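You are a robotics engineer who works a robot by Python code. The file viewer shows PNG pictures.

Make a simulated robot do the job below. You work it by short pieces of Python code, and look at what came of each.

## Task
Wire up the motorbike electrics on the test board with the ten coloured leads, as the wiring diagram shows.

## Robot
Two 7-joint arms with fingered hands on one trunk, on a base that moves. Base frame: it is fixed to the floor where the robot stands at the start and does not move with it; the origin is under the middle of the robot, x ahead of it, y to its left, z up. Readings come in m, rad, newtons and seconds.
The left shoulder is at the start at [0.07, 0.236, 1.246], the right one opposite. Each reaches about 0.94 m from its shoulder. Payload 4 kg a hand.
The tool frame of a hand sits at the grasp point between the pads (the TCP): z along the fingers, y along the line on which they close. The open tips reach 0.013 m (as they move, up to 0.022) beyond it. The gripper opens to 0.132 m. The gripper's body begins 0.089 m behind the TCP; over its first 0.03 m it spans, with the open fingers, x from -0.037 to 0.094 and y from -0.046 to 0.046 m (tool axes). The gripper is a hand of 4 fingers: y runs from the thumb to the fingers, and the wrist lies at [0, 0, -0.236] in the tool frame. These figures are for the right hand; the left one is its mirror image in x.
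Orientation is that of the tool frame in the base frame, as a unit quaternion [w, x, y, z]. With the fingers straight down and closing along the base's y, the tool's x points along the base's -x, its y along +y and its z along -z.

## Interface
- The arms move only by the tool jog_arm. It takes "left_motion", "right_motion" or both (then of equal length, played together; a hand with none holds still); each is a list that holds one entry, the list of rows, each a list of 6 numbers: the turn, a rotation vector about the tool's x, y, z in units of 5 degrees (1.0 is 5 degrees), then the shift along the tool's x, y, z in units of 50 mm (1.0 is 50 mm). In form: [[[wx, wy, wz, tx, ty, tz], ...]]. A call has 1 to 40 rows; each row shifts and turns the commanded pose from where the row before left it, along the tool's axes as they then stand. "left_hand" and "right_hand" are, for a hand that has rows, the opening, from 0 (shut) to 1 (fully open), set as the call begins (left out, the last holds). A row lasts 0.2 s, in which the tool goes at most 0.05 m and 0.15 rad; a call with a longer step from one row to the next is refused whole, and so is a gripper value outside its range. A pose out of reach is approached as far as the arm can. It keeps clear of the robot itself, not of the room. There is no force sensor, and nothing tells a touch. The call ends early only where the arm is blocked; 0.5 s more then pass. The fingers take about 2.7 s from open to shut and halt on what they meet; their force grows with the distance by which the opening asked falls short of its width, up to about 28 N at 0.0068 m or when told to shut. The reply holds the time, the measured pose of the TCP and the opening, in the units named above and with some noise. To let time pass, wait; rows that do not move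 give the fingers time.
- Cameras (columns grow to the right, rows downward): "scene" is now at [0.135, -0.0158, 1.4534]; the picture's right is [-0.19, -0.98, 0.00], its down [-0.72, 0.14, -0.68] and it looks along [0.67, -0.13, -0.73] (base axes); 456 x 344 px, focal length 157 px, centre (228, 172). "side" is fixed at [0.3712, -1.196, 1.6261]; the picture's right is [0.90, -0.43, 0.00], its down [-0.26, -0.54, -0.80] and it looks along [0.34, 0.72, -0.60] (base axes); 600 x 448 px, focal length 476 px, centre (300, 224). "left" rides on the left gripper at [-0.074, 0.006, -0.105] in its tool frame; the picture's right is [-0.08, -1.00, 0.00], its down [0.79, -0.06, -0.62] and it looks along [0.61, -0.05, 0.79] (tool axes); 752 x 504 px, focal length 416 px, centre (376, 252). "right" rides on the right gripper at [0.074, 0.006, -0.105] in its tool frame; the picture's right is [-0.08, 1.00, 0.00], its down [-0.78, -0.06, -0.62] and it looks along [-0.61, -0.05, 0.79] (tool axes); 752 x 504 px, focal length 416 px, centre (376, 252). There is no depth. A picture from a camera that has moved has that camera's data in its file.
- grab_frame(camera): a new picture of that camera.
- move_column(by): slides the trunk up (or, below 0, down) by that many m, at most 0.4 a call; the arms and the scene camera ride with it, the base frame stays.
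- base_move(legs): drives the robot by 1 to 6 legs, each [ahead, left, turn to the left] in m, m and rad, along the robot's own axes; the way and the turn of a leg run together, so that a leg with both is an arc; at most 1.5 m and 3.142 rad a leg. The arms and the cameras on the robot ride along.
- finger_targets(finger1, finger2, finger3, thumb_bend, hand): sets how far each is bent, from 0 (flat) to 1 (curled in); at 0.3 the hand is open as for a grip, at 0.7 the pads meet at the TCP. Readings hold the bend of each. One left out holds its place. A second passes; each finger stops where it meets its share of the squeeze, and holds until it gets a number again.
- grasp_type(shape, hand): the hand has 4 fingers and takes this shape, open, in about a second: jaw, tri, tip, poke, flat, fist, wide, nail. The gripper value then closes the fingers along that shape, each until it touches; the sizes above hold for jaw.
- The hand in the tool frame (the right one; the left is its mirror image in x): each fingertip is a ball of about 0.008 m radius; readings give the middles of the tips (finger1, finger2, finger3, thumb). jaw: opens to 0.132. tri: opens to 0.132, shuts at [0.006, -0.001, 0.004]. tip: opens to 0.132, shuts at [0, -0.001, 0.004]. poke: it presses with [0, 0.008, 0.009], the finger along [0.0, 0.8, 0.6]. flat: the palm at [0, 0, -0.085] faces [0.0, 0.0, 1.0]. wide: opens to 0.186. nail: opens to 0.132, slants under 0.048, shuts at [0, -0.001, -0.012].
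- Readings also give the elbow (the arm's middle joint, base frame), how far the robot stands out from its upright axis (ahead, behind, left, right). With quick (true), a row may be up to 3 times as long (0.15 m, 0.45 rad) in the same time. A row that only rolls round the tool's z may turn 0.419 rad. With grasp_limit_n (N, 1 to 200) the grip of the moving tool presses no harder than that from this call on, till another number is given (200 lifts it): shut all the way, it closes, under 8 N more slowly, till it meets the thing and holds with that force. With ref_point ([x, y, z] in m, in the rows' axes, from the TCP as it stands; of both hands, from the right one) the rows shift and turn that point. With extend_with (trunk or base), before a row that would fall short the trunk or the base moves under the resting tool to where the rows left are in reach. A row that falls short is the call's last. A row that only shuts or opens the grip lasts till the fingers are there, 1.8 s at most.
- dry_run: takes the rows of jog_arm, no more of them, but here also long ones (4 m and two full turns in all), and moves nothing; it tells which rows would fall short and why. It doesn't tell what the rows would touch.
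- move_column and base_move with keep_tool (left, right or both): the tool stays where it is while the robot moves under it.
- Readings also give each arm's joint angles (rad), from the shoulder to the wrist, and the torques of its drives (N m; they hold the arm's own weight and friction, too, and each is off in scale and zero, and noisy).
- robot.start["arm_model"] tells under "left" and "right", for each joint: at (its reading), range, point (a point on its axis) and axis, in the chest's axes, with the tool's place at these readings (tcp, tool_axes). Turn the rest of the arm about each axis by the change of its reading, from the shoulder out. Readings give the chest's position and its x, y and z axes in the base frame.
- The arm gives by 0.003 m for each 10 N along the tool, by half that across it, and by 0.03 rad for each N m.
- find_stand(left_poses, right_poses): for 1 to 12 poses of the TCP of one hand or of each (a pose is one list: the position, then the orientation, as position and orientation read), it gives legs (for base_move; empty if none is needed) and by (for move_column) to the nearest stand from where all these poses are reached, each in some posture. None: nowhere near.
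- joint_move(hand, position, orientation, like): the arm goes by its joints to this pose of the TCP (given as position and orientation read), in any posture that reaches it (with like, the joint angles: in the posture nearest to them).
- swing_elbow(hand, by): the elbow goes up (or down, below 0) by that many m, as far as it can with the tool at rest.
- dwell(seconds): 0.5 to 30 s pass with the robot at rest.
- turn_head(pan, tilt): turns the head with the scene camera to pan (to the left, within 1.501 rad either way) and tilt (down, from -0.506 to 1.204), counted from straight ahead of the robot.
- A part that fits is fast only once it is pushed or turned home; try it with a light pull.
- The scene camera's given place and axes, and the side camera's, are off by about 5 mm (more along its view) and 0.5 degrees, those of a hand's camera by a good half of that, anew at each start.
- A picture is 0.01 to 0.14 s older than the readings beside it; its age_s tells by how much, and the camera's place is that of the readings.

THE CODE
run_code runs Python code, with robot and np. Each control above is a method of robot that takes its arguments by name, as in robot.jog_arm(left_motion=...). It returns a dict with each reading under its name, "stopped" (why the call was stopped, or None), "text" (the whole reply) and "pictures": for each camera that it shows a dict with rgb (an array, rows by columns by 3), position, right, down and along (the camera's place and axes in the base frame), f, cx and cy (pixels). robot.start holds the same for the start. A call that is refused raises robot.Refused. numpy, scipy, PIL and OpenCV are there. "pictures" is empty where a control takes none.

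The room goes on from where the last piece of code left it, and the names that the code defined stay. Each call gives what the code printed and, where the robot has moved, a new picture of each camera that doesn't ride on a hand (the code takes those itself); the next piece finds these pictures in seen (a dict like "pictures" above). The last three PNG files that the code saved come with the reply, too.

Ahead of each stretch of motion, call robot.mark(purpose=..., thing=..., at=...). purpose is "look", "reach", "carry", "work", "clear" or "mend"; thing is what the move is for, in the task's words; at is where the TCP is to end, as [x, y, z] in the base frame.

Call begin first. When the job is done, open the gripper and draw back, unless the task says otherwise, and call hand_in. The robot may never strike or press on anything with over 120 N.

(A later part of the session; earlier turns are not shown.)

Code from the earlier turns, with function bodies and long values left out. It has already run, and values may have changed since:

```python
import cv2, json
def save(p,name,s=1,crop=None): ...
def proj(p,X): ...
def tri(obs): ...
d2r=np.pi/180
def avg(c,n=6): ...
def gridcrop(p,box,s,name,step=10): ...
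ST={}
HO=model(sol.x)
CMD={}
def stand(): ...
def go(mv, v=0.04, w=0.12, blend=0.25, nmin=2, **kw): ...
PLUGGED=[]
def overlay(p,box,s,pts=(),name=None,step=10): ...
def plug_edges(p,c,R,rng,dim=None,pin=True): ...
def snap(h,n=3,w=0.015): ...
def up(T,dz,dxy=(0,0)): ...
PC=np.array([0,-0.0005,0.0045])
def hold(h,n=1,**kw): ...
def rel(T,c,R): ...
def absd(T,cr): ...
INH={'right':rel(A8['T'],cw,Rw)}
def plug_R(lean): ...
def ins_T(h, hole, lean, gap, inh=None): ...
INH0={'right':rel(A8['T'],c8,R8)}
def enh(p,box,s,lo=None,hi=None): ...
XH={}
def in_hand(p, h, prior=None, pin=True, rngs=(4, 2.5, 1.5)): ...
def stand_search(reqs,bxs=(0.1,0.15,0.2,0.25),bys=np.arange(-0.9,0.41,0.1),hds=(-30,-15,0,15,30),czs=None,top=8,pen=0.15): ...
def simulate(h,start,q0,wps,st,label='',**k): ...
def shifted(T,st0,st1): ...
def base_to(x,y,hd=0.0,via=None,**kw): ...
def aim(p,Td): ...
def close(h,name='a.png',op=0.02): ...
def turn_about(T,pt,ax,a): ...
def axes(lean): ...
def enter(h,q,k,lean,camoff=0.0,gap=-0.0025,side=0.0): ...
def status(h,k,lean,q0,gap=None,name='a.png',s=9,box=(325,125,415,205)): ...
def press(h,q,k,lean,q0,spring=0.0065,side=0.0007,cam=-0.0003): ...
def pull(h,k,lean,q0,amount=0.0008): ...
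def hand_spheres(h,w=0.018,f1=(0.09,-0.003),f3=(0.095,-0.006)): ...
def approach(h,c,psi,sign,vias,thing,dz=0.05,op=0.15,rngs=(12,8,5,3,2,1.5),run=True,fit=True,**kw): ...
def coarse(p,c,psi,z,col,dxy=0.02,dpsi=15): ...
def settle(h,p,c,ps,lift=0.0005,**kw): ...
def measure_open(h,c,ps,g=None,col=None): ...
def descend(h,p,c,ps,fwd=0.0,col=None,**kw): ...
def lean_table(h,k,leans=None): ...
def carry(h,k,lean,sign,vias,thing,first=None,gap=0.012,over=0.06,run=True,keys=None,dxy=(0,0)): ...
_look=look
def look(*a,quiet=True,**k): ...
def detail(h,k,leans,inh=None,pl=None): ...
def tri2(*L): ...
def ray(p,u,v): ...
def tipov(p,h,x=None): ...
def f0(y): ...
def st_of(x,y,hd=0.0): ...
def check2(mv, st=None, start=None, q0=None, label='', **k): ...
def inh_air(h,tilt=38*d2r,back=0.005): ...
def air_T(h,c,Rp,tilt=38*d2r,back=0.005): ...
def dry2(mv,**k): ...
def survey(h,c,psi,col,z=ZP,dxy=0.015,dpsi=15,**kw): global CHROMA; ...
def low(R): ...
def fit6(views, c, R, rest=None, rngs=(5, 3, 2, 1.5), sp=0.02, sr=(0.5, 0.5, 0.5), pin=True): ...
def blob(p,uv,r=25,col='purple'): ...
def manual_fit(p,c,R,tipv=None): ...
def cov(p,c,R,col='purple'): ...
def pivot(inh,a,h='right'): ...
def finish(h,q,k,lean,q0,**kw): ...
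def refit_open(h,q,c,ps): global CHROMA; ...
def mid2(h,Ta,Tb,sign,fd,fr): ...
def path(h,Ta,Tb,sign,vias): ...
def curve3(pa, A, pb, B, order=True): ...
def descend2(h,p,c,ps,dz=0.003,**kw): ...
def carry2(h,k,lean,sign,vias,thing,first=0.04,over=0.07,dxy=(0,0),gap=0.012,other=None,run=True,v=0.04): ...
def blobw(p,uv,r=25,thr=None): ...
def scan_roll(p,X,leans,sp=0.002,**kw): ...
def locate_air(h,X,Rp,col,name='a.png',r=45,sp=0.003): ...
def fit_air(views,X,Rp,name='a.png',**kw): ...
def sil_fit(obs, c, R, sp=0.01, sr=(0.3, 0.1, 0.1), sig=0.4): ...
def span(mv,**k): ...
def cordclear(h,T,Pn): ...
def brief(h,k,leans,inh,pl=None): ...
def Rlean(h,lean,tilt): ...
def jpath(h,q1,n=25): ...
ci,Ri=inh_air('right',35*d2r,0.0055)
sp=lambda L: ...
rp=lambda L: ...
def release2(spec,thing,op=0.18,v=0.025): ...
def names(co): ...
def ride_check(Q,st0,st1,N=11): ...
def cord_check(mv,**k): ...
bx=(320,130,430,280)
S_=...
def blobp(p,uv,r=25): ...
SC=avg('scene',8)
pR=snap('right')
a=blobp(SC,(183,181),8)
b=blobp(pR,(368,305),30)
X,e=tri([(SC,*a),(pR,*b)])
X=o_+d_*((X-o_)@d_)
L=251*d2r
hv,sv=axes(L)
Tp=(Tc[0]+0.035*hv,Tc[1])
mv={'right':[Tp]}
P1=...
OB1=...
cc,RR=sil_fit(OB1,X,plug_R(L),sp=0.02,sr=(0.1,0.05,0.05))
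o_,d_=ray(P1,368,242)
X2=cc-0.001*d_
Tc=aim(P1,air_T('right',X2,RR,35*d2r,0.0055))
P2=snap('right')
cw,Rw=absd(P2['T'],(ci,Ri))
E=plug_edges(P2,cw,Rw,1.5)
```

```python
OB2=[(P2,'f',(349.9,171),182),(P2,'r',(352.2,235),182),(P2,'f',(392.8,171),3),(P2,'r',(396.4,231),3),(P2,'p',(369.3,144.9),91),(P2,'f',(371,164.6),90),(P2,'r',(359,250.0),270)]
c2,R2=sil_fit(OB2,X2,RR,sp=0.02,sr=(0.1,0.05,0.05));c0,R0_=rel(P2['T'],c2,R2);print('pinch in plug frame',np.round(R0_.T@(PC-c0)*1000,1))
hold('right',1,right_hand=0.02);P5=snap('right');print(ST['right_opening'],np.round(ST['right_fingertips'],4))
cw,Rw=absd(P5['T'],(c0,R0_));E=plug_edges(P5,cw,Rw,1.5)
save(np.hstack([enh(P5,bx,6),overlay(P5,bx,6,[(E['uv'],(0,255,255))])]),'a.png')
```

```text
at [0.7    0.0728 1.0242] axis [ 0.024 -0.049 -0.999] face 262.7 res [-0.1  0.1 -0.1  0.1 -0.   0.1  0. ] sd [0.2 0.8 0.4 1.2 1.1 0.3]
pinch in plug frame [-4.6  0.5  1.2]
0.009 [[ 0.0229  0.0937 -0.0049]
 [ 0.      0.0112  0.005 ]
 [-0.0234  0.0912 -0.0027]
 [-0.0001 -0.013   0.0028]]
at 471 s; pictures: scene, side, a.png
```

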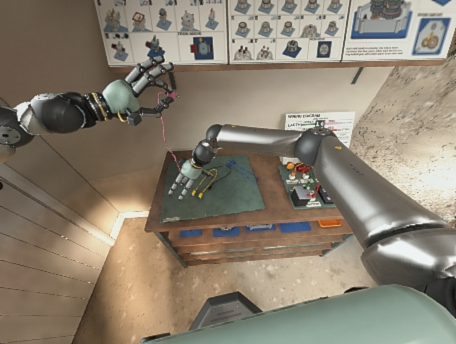

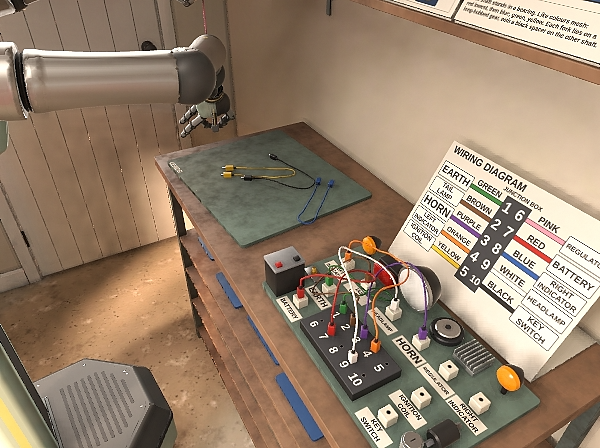

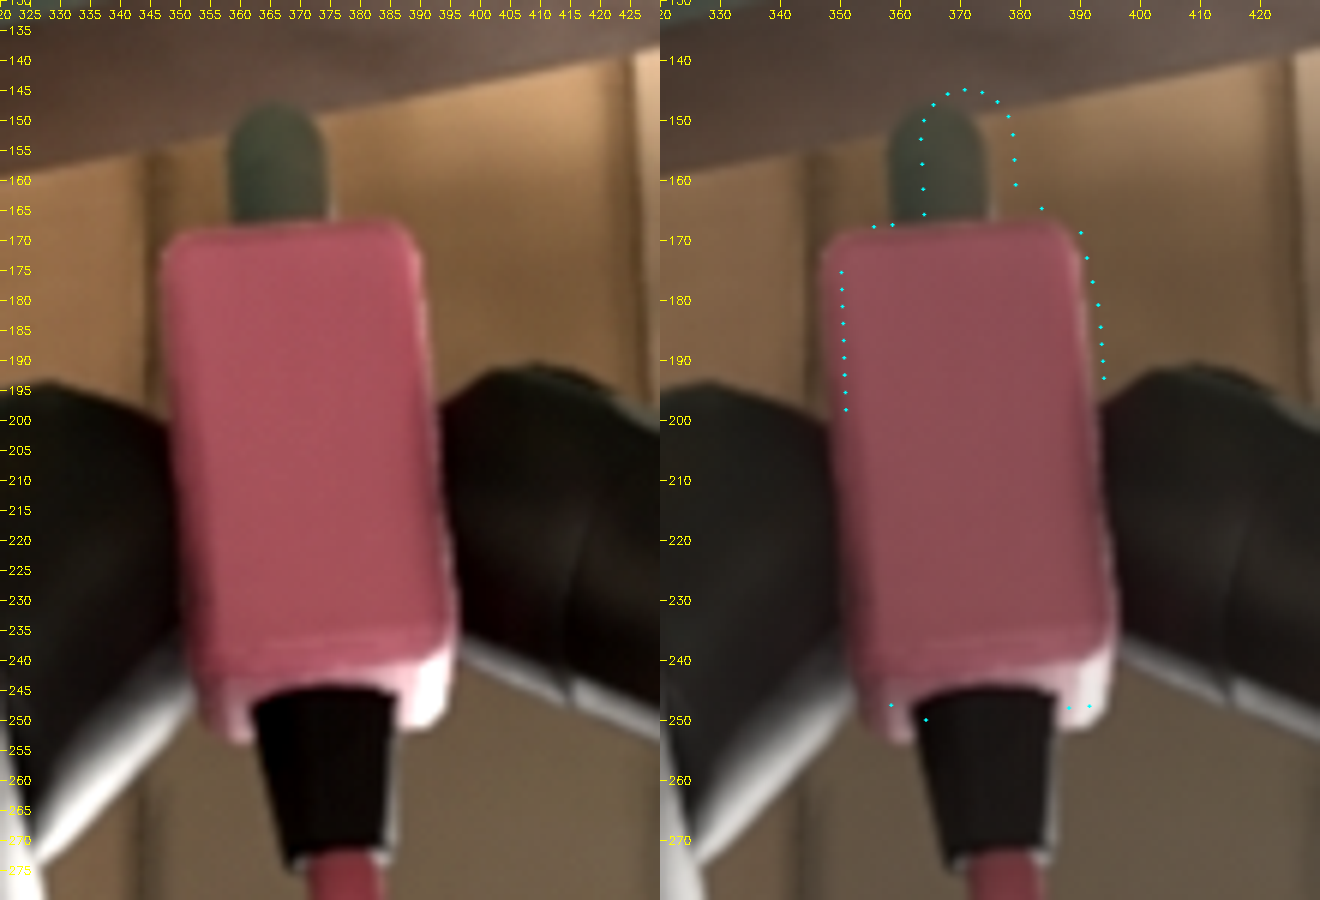

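```python
OB5=[(P5,'f',(346.9,175),184),(P5,'r',(351.0,236),184),(P5,'f',(390.2,173),5),(P5,'r',(396.4,233),5),(P5,'p',(366,146.9),94),(P5,'f',(368,166.8),94),(P5,'r',(360,253.8),270),(P5,'r',(390,251.8),272)]
R5i=P5['T'][1]@INH['right'][1]
c5,R5=sil_fit(OB5,cw,R5i,sp=0.02,sr=(0.04,0.03,0.1));c0,R0_=rel(P5['T'],c5,R5);print('pinch in plug frame',np.round(R0_.T@(PC-c0)*1000,1))
INH0['right']=INH['right']=(c0,R0_);XH['right']=np.zeros(6)
pL=snap('left');cl,Rl,E=in_hand(pL,'left');print(np.round(E['x']*[1e3,1e3,1e3,57,57,57],1),E['rms'],E['bias'])
save(overlay(pL,bx,6,[(E['e'],(255,0,0)),(E['uv'],(0,255,255))]),'a.png')
for hh in('left','right'):
    c0,R0_=INH[hh];print(hh,'tilt',np.degrees(np.arccos(R0_[2,0])),np.round(R0_.T@(PC-c0)*1000,1))
detail('left','J6',range(125,171,10),INH['left']);detail('right','REG',range(200,251,10),INH['right'])
stand_search([('left',ins_T('left',HO['J6'],145*d2r,0.0)),('right',ins_T('right',HO['REG'],215*d2r,0.0))],bxs=(0.05,0.1,0.15,0.18),bys=np.arange(-0.85,-0.5,0.05),hds=(-20,-10,0,10),top=8,pen=0.1)
```

```text
at [0.6997 0.0687 1.0268] axis [ 0.076  0.013 -0.997] face 254.6 res [-0.8 -0.6 -0.7 -0.6  0.2  0.4 -0.1  0.8] sd [0.2 0.5 0.2 2.2 0.9 0.3]
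pinch in plug frame [-2.1 -0.1 -3.6]
[-0.2 -0.6 -0.  -2.2 -0.  -1.6] 0.3674094446412786 0.193061113137634
left tilt 40.4911753881246 [-5.   0.2  3.9]
right tilt 32.33677070228515 [-2.1 -0.1 -3.6]
l J6 125 (np.float64(-0.0011), 'battery') {} later: {}
l J6 135 (np.float64(0.0075), 'jbox') {} later: {}
l J6 145 (np.float64(0.0075), 'jbox') {} later: {}
l J6 155 (np.float64(0.0075), 'jbox') {} later: {}
l J6 165 (np.float64(0.0038), 'jbox') {} later: {}
r REG 200 (np.float64(0.0154), 'reg') {'HORN': -3} later: {}
r REG 210 (np.float64(0.0113), 'jbox') {} later: {}
r REG 220 (np.float64(0.009), 'jbox') {} later: {'J5': -2}
r REG 230 (np.float64(0.0019), 'jbox') {} later: {'J5': -3}
r REG 240 (np.float64(0.0039), 'jbox') {} later: {}
r REG 250 (np.float64(0.0052), 'rind') {} later: {'COIL': -1}
[ 0.06 -0.55  0.    1.38] [0.75 0.57] [ 1.1  0.3 -1.5  1.5 -0.6 -0.6  0. ] [ 0.9  0.2  0.4  0.6 -0.8 -1.1 -1.8]
[ 0.19 -0.55 10.    1.38] [0.66 0.53] [ 0.9  0.3 -1.5  1.8 -0.7 -0.8 -0. ] [ 0.5  1.1 -0.7  1.6 -0.9 -0.2 -0.4]
[ 0.2  -0.6  10.    1.38] [0.64 0.52] [ 0.6  0.4 -1.2  1.9 -0.8 -0.9 -0.3] [ 0.5  1.  -0.7  1.6 -0.9 -0.3 -0.3]
[ 0.07 -0.6   0.    1.38] [0.87 0.52] [ 1.2  0.5 -1.6  1.6 -0.6 -0.5  0.1] [ 0.8  0.1  0.3  0.7 -0.8 -1.1 -1.7]
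[ 0.16 -0.55 10.    1.38] [0.64 0.51] [ 1.   0.2 -1.5  1.7 -0.7 -0.8 -0. ] [ 0.6  1.1 -0.7  1.4 -1.  -0.2 -0.4]
[ 0.08 -0.8   0.    1.38] [0.75 0.53] [ 0.8  0.9 -1.2  1.8 -0.7 -0.3 -0.3] [ 1.   0.1 -0.8  0.7 -0.9 -0.5 -0.7]
[ 0.07 -0.65 10.    1.38] [0.77 0.51] [ 1.1  0.4 -1.6  1.5 -0.6 -0.4 -0.1] [ 0.7  0.1  0.5  1.  -1.  -1.3 -1.6]
[ 0.17 -0.6  10.    1.38] [0.73 0.5 ] [ 0.8  0.4 -1.3  1.8 -0.7 -0.8 -0.2] [ 0.6  1.  -0.7  1.5 -1.  -0.3 -0.4]
at 471 s; pictures: a.png
```

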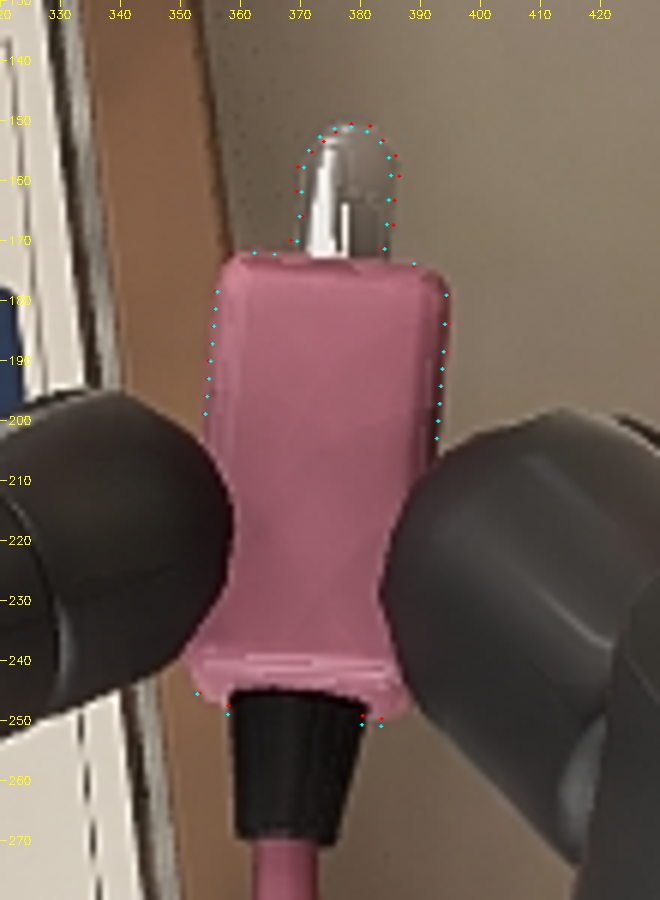

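```python
LL,LR=148*d2r,214*d2r;st0=stand();Ta=CMD['left']
TLf=ins_T('left',HO['J6'],LL,0.012);TRf=ins_T('right',HO['REG'],LR,0.012)
def ride_plan(B_,pl,pr,TLf,TRf,sign=(1,0),via=None):
    st1=st_of(*B_);st0=stand()
    RL1=(np.array(pl),TLf[1]);RR1=(np.array(pr),TRf[1]);R0={'left':shifted(RL1,st1,st0),'right':shifted(RR1,st1,st0)};print(np.round(R0['left'][0],3),np.round(R0['right'][0],3));mv={}
    for hh,sg in zip(('left','right'),sign):
        Ta=CMD[hh];f=0.45;pv=Ta[0]*(1-f)+R0[hh][0]*f+np.array((via or {}).get(hh,(0,0,0)))
        mv[hh]=[(pv,mid2(hh,Ta,R0[hh],sg,f,f)),R0[hh]]
    Q=check2(mv);span(mv);ride_check(Q,st0,st1)
    check2({'left':[up(TLf,0.06),TLf],'right':[up(TRf,0.06),TRf]},st1,{'left':RL1,'right':RR1},Q);return mv
for B_ in((0.15,-0.66,10*d2r),(0.12,-0.72,5*d2r)):
    mv=ride_plan(B_,(0.66,-0.59,1.17),(0.82,-0.86,1.17),TLf,TRf,via={'left':(0,0,0.02)})
```

```text
[ 0.599 -0.076  1.17 ] [ 0.757 -0.347  1.17 ]
 left 13 rows err 0.0000 margin 0.33 room 0.227 shelf @1 end 0.263 mat q [ 1.73  0.63 -1.63  2.19 -0.97 -0.32  0.69]
 right 13 rows err 0.0000 margin 0.39 room 0.131 mat @1 end 0.201 shelf q [ 1.81  1.16 -1.7   1.8  -1.07  0.04  0.21]
   arm-arm 0.110 @0 end 0.170
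  span now 0.381 max 0.368 end 0.314
  ride {'left': [(np.float64(0.1806), 'term'), np.float64(0.113)], 'right': [(np.float64(0.1692), 'shelf'), np.float64(0.063)]}
 left 8 rows err 0.0000 margin 0.34 room 0.021 rJ7 @6 end 0.016 rJ7 q [ 1.3   0.47 -1.85  1.87 -0.51 -0.6   0.22]
 right 8 rows err 0.0000 margin 0.43 room 0.030 rJ4 @6 end 0.025 pJ4 q [ 1.38  0.99 -1.81  1.58 -0.61 -0.11  0.05]
   arm-arm 0.134 @5 end 0.134
[0.616 0.03  1.17 ] [ 0.797 -0.226  1.17 ]
 left 12 rows err 0.0000 margin 0.33 room 0.226 shelf @1 end 0.263 mat q [ 1.67  0.9  -1.58  2.18 -0.97 -0.24  0.51]
 right 12 rows err 0.0000 margin 0.44 room 0.133 mat @1 end 0.155 shelf q [ 1.78  0.83 -1.71  1.61 -1.02  0.04  0.27]
   arm-arm 0.110 @0 end 0.170
  span now 0.381 max 0.367 end 0.314
  ride {'left': [(np.float64(0.1803), 'term'), np.float64(0.113)], 'right': [(np.float64(0.1552), 'shelf'), np.float64(0.062)]}
 left 8 rows err 0.0000 margin 0.34 room 0.021 rJ7 @6 end 0.016 rJ7 q [ 1.25  0.72 -1.77  1.89 -0.49 -0.5   0.09]
 right 8 rows err 0.0000 margin 0.48 room 0.030 rJ4 @6 end 0.025 pJ4 q [ 1.4   0.67 -1.82  1.36 -0.64 -0.08  0.1 ]
   arm-arm 0.134 @5 end 0.134
at 471 s; pictures: none, as the robot has not moved
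```

```python
if dry2(mv):
    robot.mark(purpose='carry',thing='pink lead',at=[float(x) for x in TLf[0]])
    r=go(mv,v=0.03,w=0.10);print(ST['left_opening'],ST['right_opening'])
    if not r['stopped'] and min(ST['left_opening'],ST['right_opening'])>0.006:r=base_to(*B_);print(r['stopped'])
pL=snap('left');pR=snap('right');save(np.hstack([pL['rgb'],pR['rgb']]),'b.png');print(CMD['left'][0],CMD['right'][0])
SC=avg('scene',8);gridcrop(SC,(120,110,300,260),6,'a.png',20)
```

```text
12 rows: every row is in reach
left 17 rows; err mm [-0.7 -0.3  0.1] deg [-0.04  0.09 -0.09] q [1.642, 0.904, -1.515, 2.185, -1.011, -0.239, 0.508]
right 17 rows; err mm [-1.7 -1.5  1.7] deg [0.17 0.03 0.2 ] q [1.677, 0.853, -1.525, 1.62, -1.129, -0.012, 0.229]
0.0103 0.0089
base [0.119, -0.7217, 0.096] t 479.5
None
[ 0.6632 -0.5905  1.1691] [ 0.8217 -0.8619  1.1715]
at 479 s; pictures: scene, side, b.png, a.png
```

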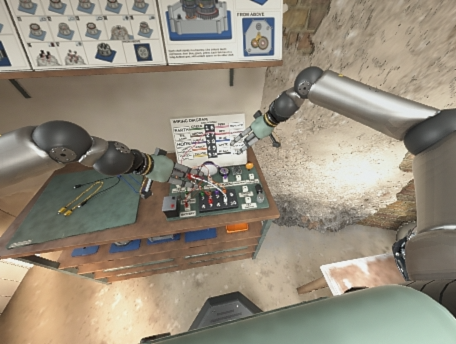

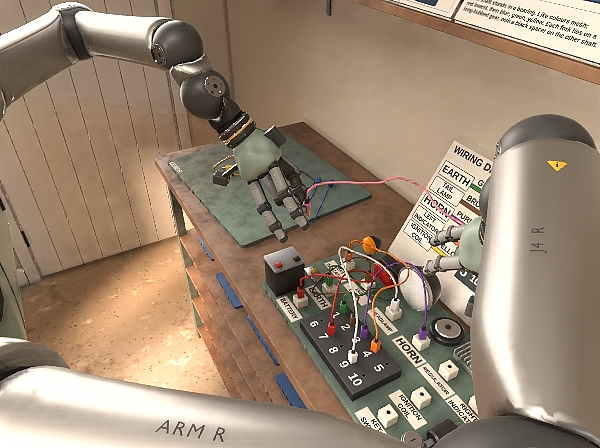

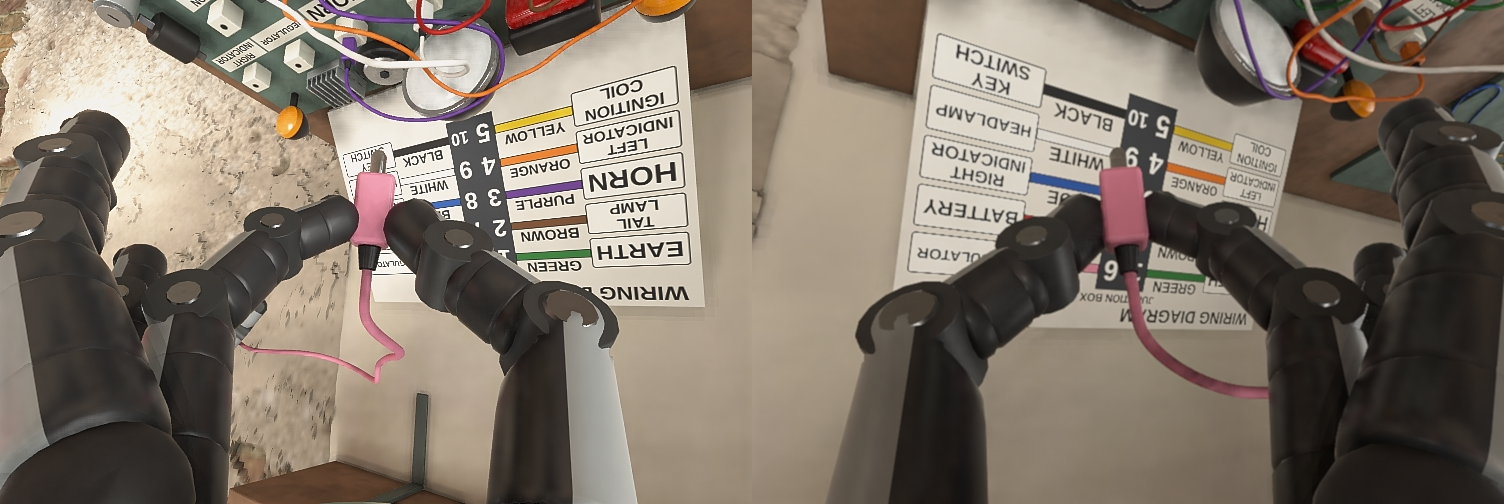

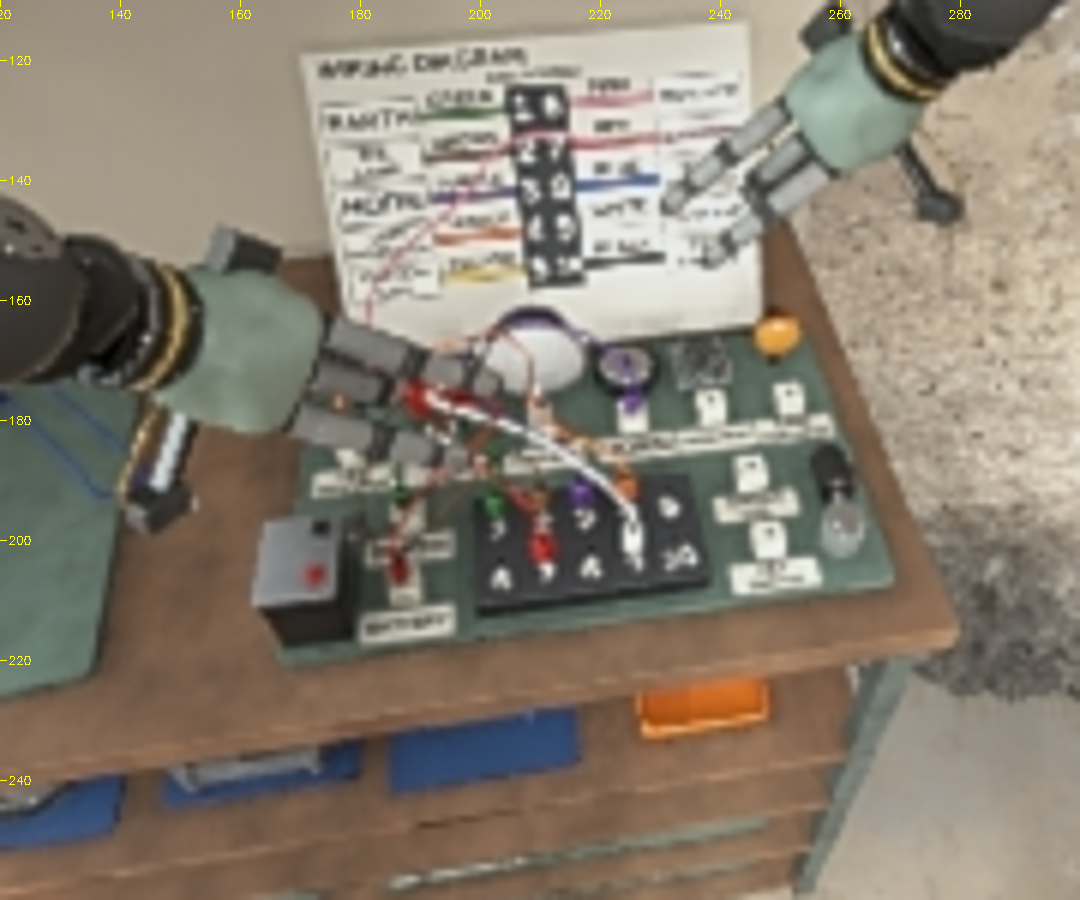

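```python
TL1=ins_T('left',HO['J6'],LL,0.012);TR1=ins_T('right',HO['REG'],LR,0.014)
mv={'left':[up(TL1,0.07,(-0.025,0.012)),TL1],'right':[up(TR1,0.07,(-0.005,-0.012)),TR1]}
check2(mv);span(mv)
if dry2(mv):
    go(mv,v=0.026)
    VL=look('left','J6',srch=0.008,name='a.png');VR=look('right','REG',srch=0.008,name='b.png')
```

```text
left 8 rows err 0.0000 margin 0.34 room 0.024 rJ7 @6 end 0.016 rJ7 q [ 1.23  0.72 -1.73  1.9  -0.52 -0.51  0.08]
 right 8 rows err 0.0000 margin 0.38 room 0.031 rJ4 @6 end 0.025 pJ4 q [ 1.37  0.7  -1.73  1.38 -0.69 -0.11  0.07]
   arm-arm 0.133 @7 end 0.133
  span now 0.314 max 0.311 end 0.255
8 rows: every row is in reach
left 11 rows; err mm [-1.1 -1.1  0.3] deg [ 0.02  0.11 -0.16] q [1.211, 0.737, -1.709, 1.911, -0.518, -0.518, 0.065]
right 11 rows; err mm [-0.1 -2.2 -0.2] deg [ 0.2  -0.03  0.26] q [1.309, 0.703, -1.63, 1.382, -0.73, -0.15, 0.021]
  holes
['J6', 'J8', 'J10']
  pnp [ 0.8 -0.1  0.7  1.4  1.   2.3] max res 0.04 hand moved by [ 1.   0.4 -0.5]
  plug [ 0.2 -0.2 -0.  -5.3 -0.  -3.5] 0.38 tip-hole [ 0.2  0.2 11.4] toward cam -0.0 side -0.3 tilt [0.9 1.7]
  holes
['REG']
  pnp [ 0.1  0.3  0.1 -0.2  0.1  0. ] max res 0.0 hand moved by [0.1 0.2 0.3]
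  plug [ 0.3  0.3 -0.   5.2  0.   0.3] 0.35 tip-hole [ 0.1 -2.  13.9] toward cam 0.8 side 1.8 tilt [0.2 0. ]
at 482 s; pictures: scene, side, a.png, b.png
```

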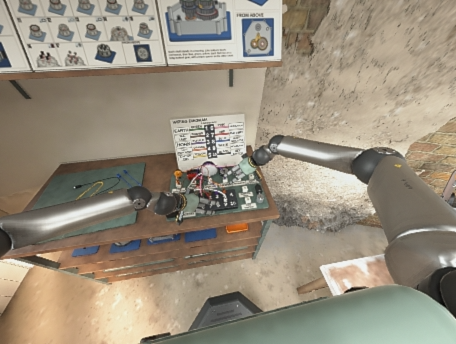

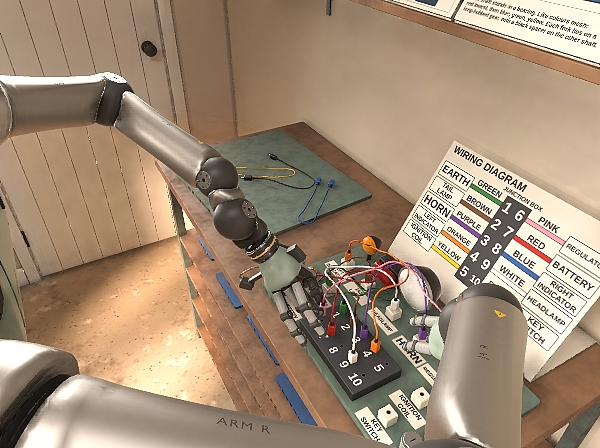

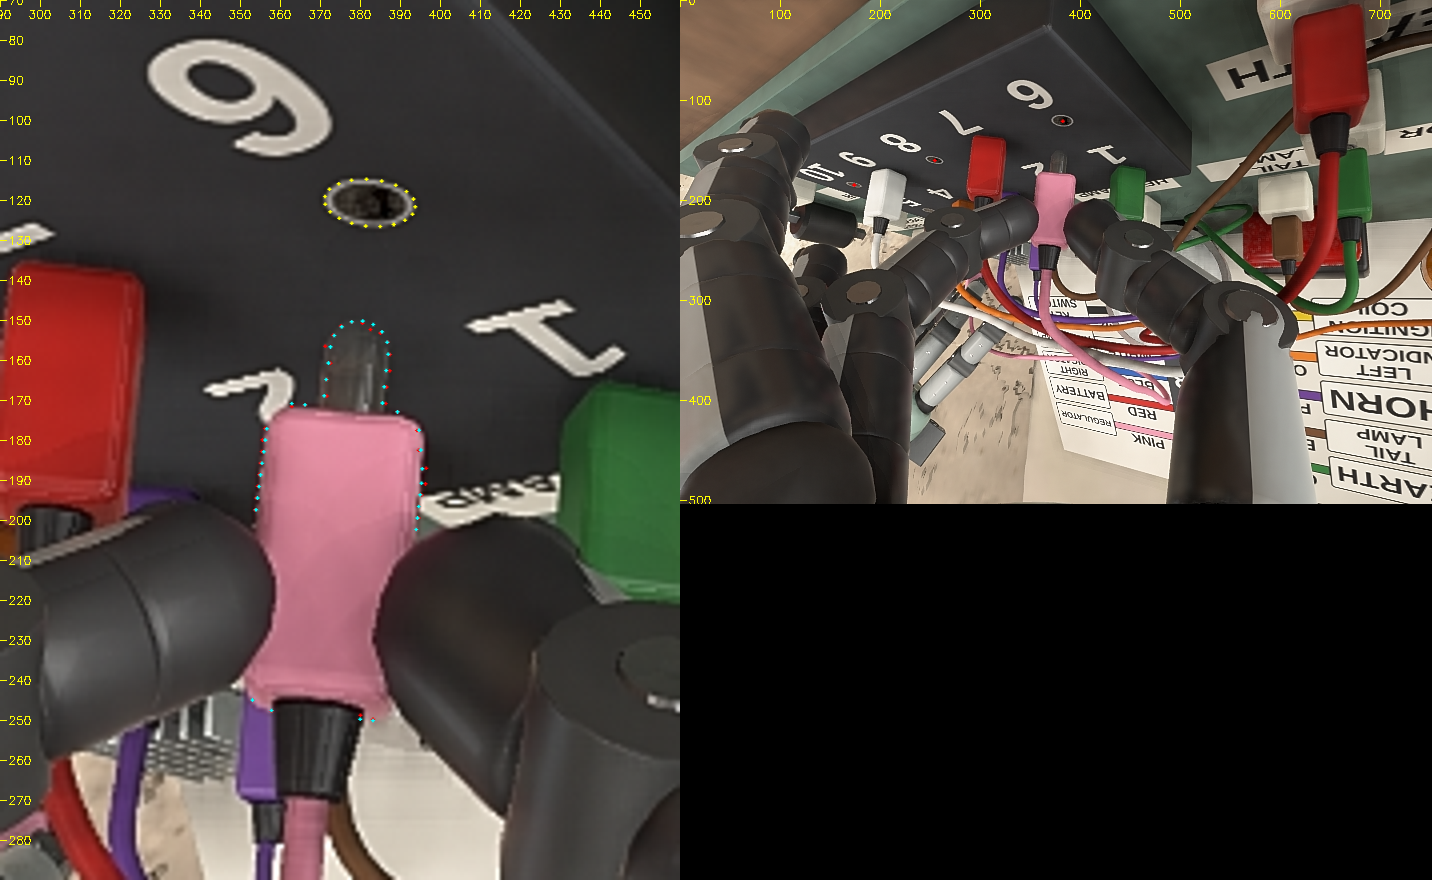

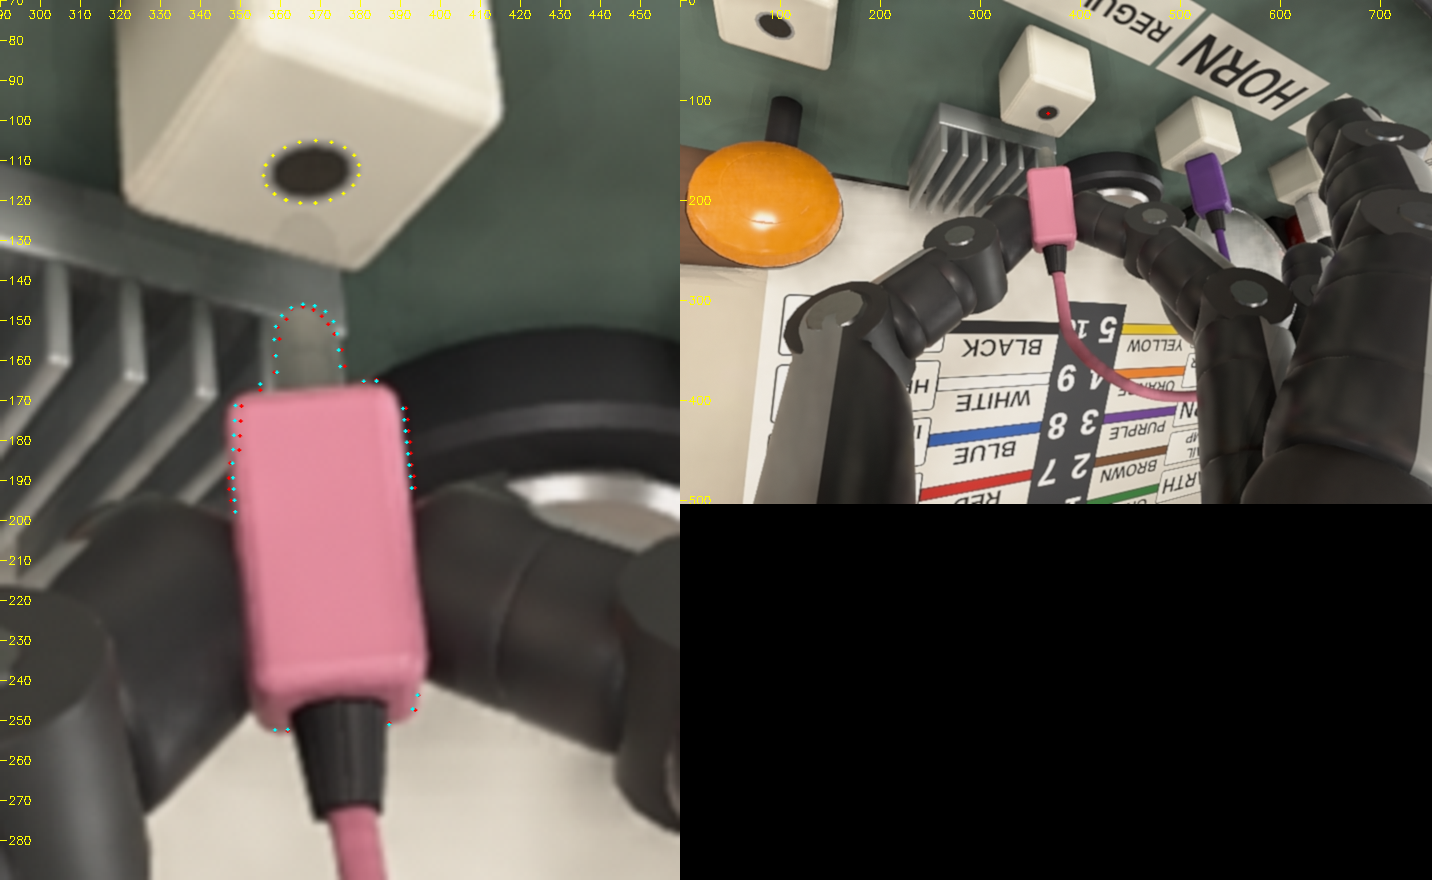

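```python
def lean_of(hh,q):
    Rw=q['T'][1]@INH[hh][1];return np.arctan2(Rw[1,2],Rw[0,2])
LL=lean_of('left',VL);LR=lean_of('right',VR);print(LL/d2r,LR/d2r%360)
robot.mark(purpose='work',thing='pink plug into hole 6 of the junction box',at=[float(x) for x in ins_T('left',HO['J6'],LL,-0.01)[0]])
B2=enter('left',VL,'J6',LL,camoff=-0.0004,gap=-0.003);print(ST['left_bend'])
```

```text
150.96198472902083 209.052641400555
left 4 rows; err mm [-2.  -1.1  0.9] deg [0.2  0.23 0.  ] q [1.182, 0.737, -1.71, 1.876, -0.48, -0.478, 0.04]
  holes ['J10']   pnp [ 0.8 -0.1  0.4  0.   0.9  0.1] max res 0.0 hand moved by [ 0.8  0.6 -0.2]
  plug [-0.  -1.  -0.  -3.6 -0.  -2.5] z -1.8 cam 0.5 side 0.2 tilt side 1.0 spring z 1.0 tau [15.68, 2.08, 6.96, 2.73, 1.0, 0.28, -0.17]
[0.27, 0.69, 0.27, 0.66]
at 483 s; pictures: scene, side, a.png
```

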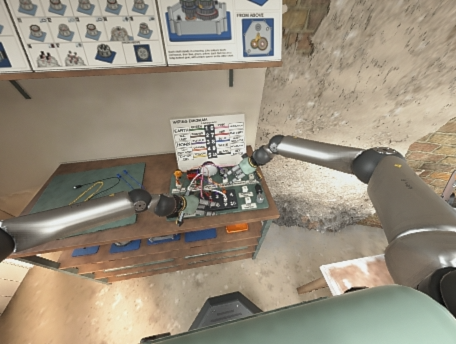

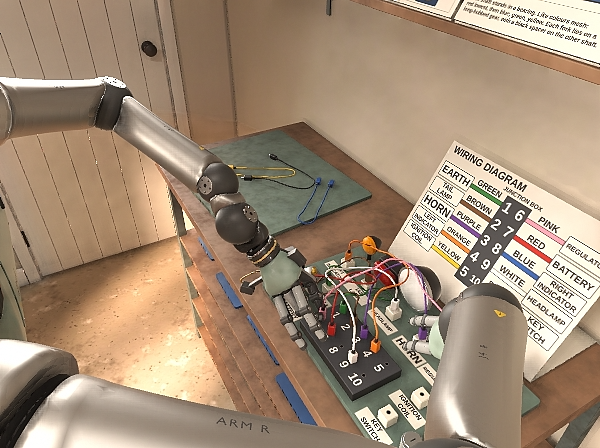

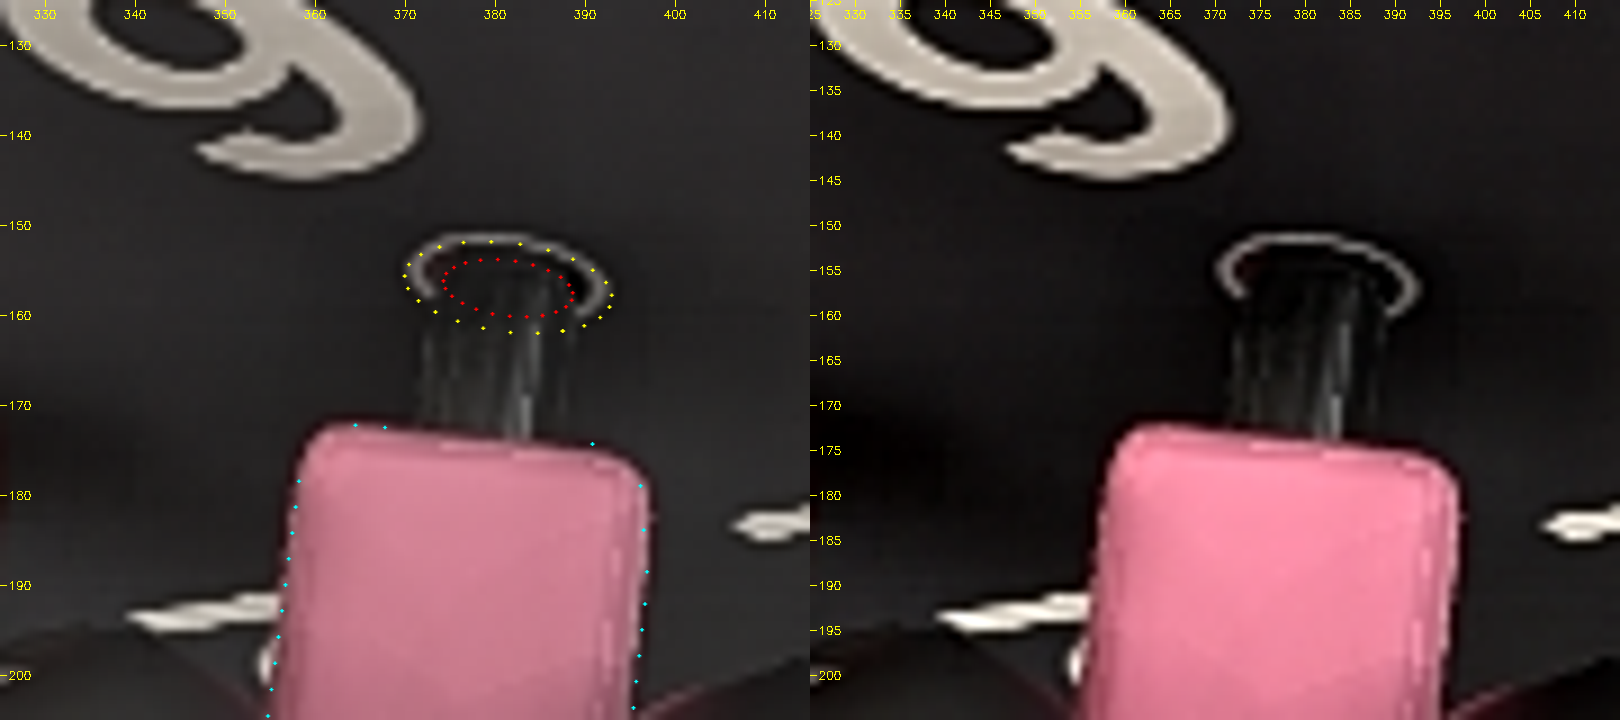

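```python
B3=finish('left',B2,'J6',LL,VL,side=0.0003,spring=0.007,cam=0);print(ST['left_bend'])
```

```text
left 7 rows; err mm [-0.6 -1.5  6.7] deg [-0.1  -0.1  -0.19] q [1.185, 0.731, -1.74, 1.861, -0.442, -0.469, 0.026]
  holes ['J8']   pnp [ 0.6 -0.5  0.1  0.3  0.4  0.2] max res 0.0 hand moved by [ 0.3  0.5 -0.6]
  plug [-1.5 -0.6  0.  -1.5 -0.  -1. ] z -10.4 cam -0.3 side 1.1 tilt side 2.5 spring z 6.2 tau [11.11, 2.6, 3.01, 0.45, -0.25, 0.02, -0.04]
left 4 rows; err mm [-1.7 -1.3 -0.5] deg [ 0.17  0.35 -0.15] q [1.192, 0.733, -1.735, 1.871, -0.461, -0.473, 0.04]
  holes ['J8']   pnp [ 0.8 -0.1  0.2  0.   0.6  0.1] max res 0.0 hand moved by [ 0.6  0.6 -0.2]
  plug [ 0.1 -1.3  0.   0.   0.  -2.1] z -10.2 cam 0.5 side 0.1 tilt side 1.4 spring z -0.5 tau [18.41, 3.34, 9.4, 3.33, 1.92, -0.09, -0.03]
[0.29, 0.69, 0.29, 0.66]
at 486 s; pictures: scene, side, a.png
```

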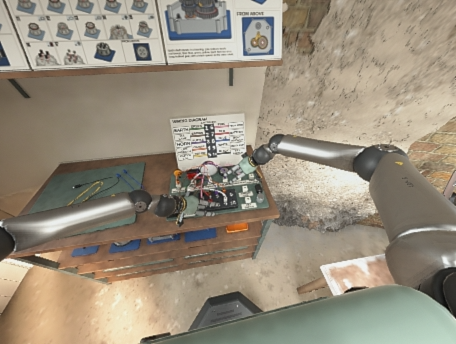

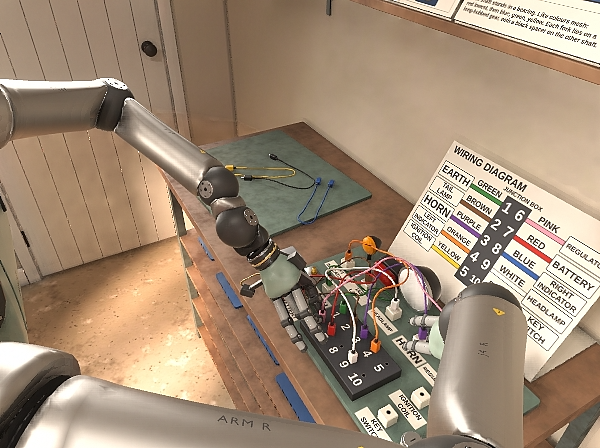

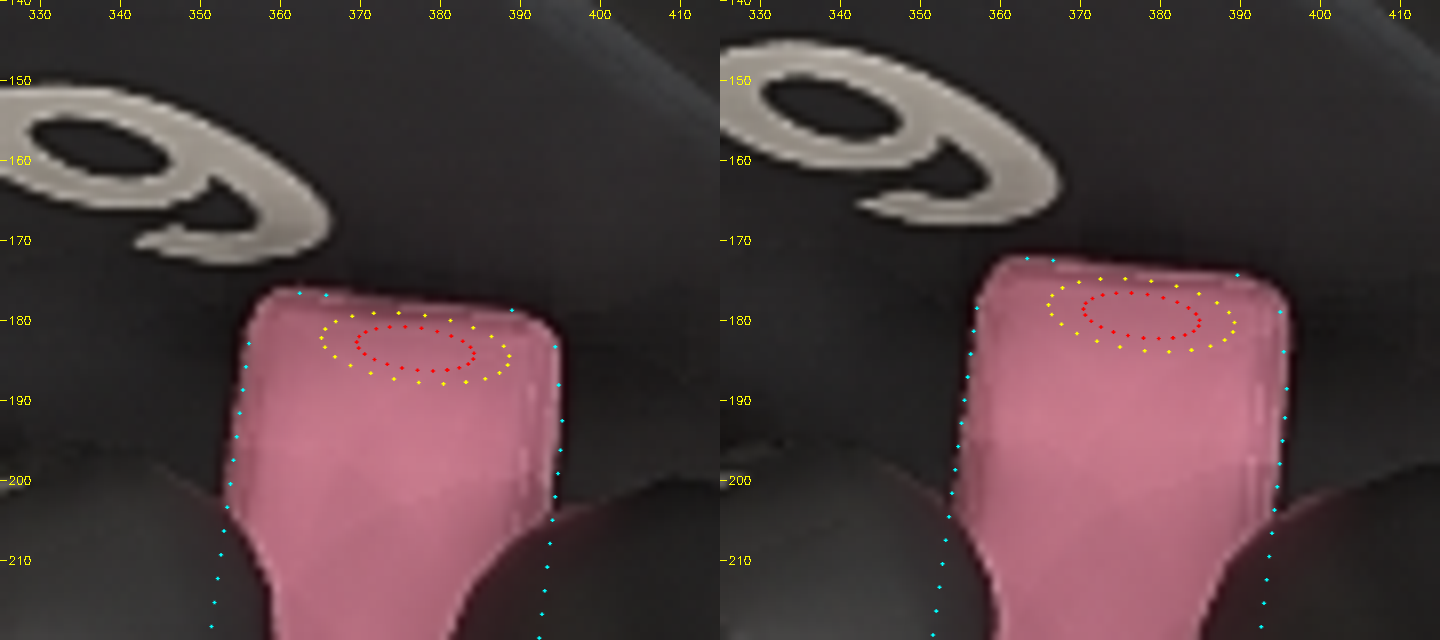

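```python
PLUGGED.append('J6');CHROMA=False;XH['right']=np.zeros(6)
VR=_look('right','REG',srch=0.005,name='b.png');print(proj(VR,HO['RIND']),proj(VR['orig'],HO['RIND']))
save(enh(VR,(70,5,125,50),14),'a.png')
```

```text
REG [367.9 111.4] [ 0.7 -0.1  0. ] r 3.29 rms 0.15 n 28 sc 126 
   RIND [96.4 24.5] [ 0.7 -0.7  0. ] r 3.23 rms 0.20 n 28 sc 143 
  pnp [ 0.4 -0.5  0.5  0.2  0.3  0.1] max res 0.0 hand moved by [-0.   0.6 -0.7]
  plug [-0.1  0.2 -0.   2.8 -0.   0.4] 0.45 tip-hole [ 1.  -1.5 14.1] toward cam -0.1 side 1.8 tilt [ 0.2 -0.1]
[96.4494 24.5403] [99.9125 23.4477]
at 486 s; pictures: b.png, a.png
```

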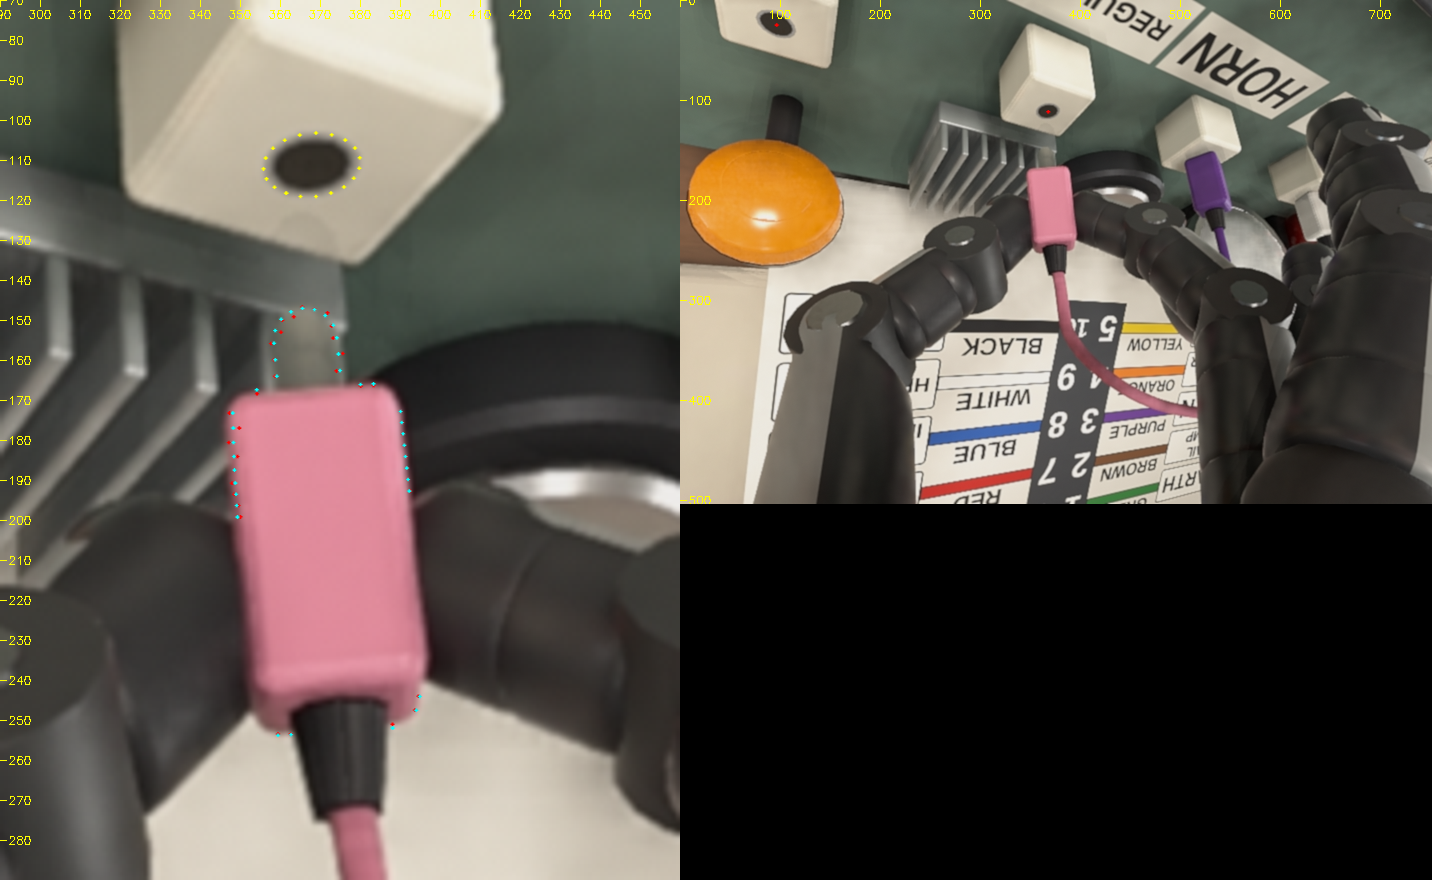

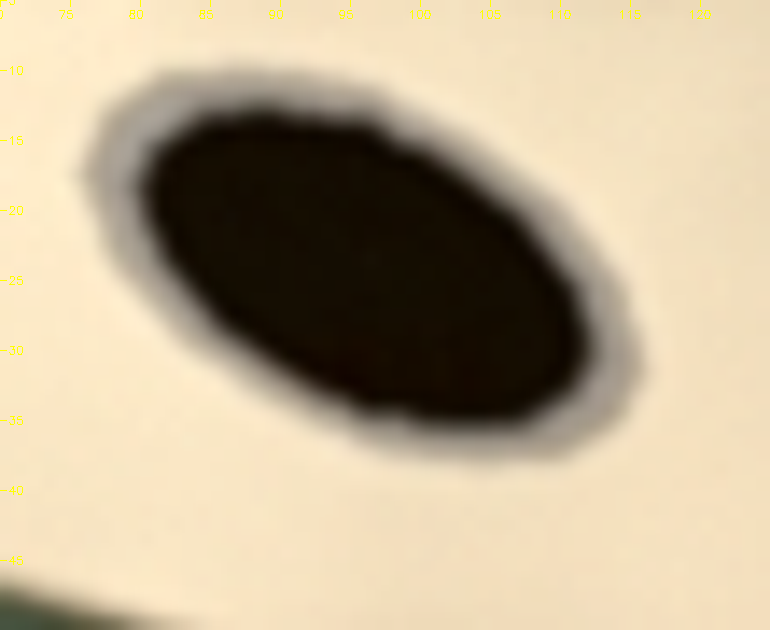

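```python
LR=lean_of('right',VR)
robot.mark(purpose='work',thing='pink plug into the regulator socket',at=[float(x) for x in ins_T('right',HO['REG'],LR,-0.01)[0]])
B2=enter('right',VR,'REG',LR,camoff=0.0002,gap=-0.003);print(ST['right_bend'],ST['right_opening'])
```

```text
right 4 rows; err mm [ 0.  -2.3  0.4] deg [ 0.21 -0.29  0.  ] q [1.311, 0.693, -1.677, 1.37, -0.686, -0.143, 0.03]
  holes ['RIND']   pnp [ 0.8  0.9  1.  -0.4  0.5 -0.1] max res 0.0 hand moved by [0.6 1.4 0.6]
  plug [ 0.1  0.   0.   1.4 -0.   0.8] z -2.2 cam 0.1 side -0.3 tilt side 0.6 spring z 1.0 tau [20.23, 1.04, 7.96, 0.42, 0.6, 0.0, -0.06]
[0.26, 0.69, 0.21, 0.67] 0.009
at 488 s; pictures: scene, side, a.png
```

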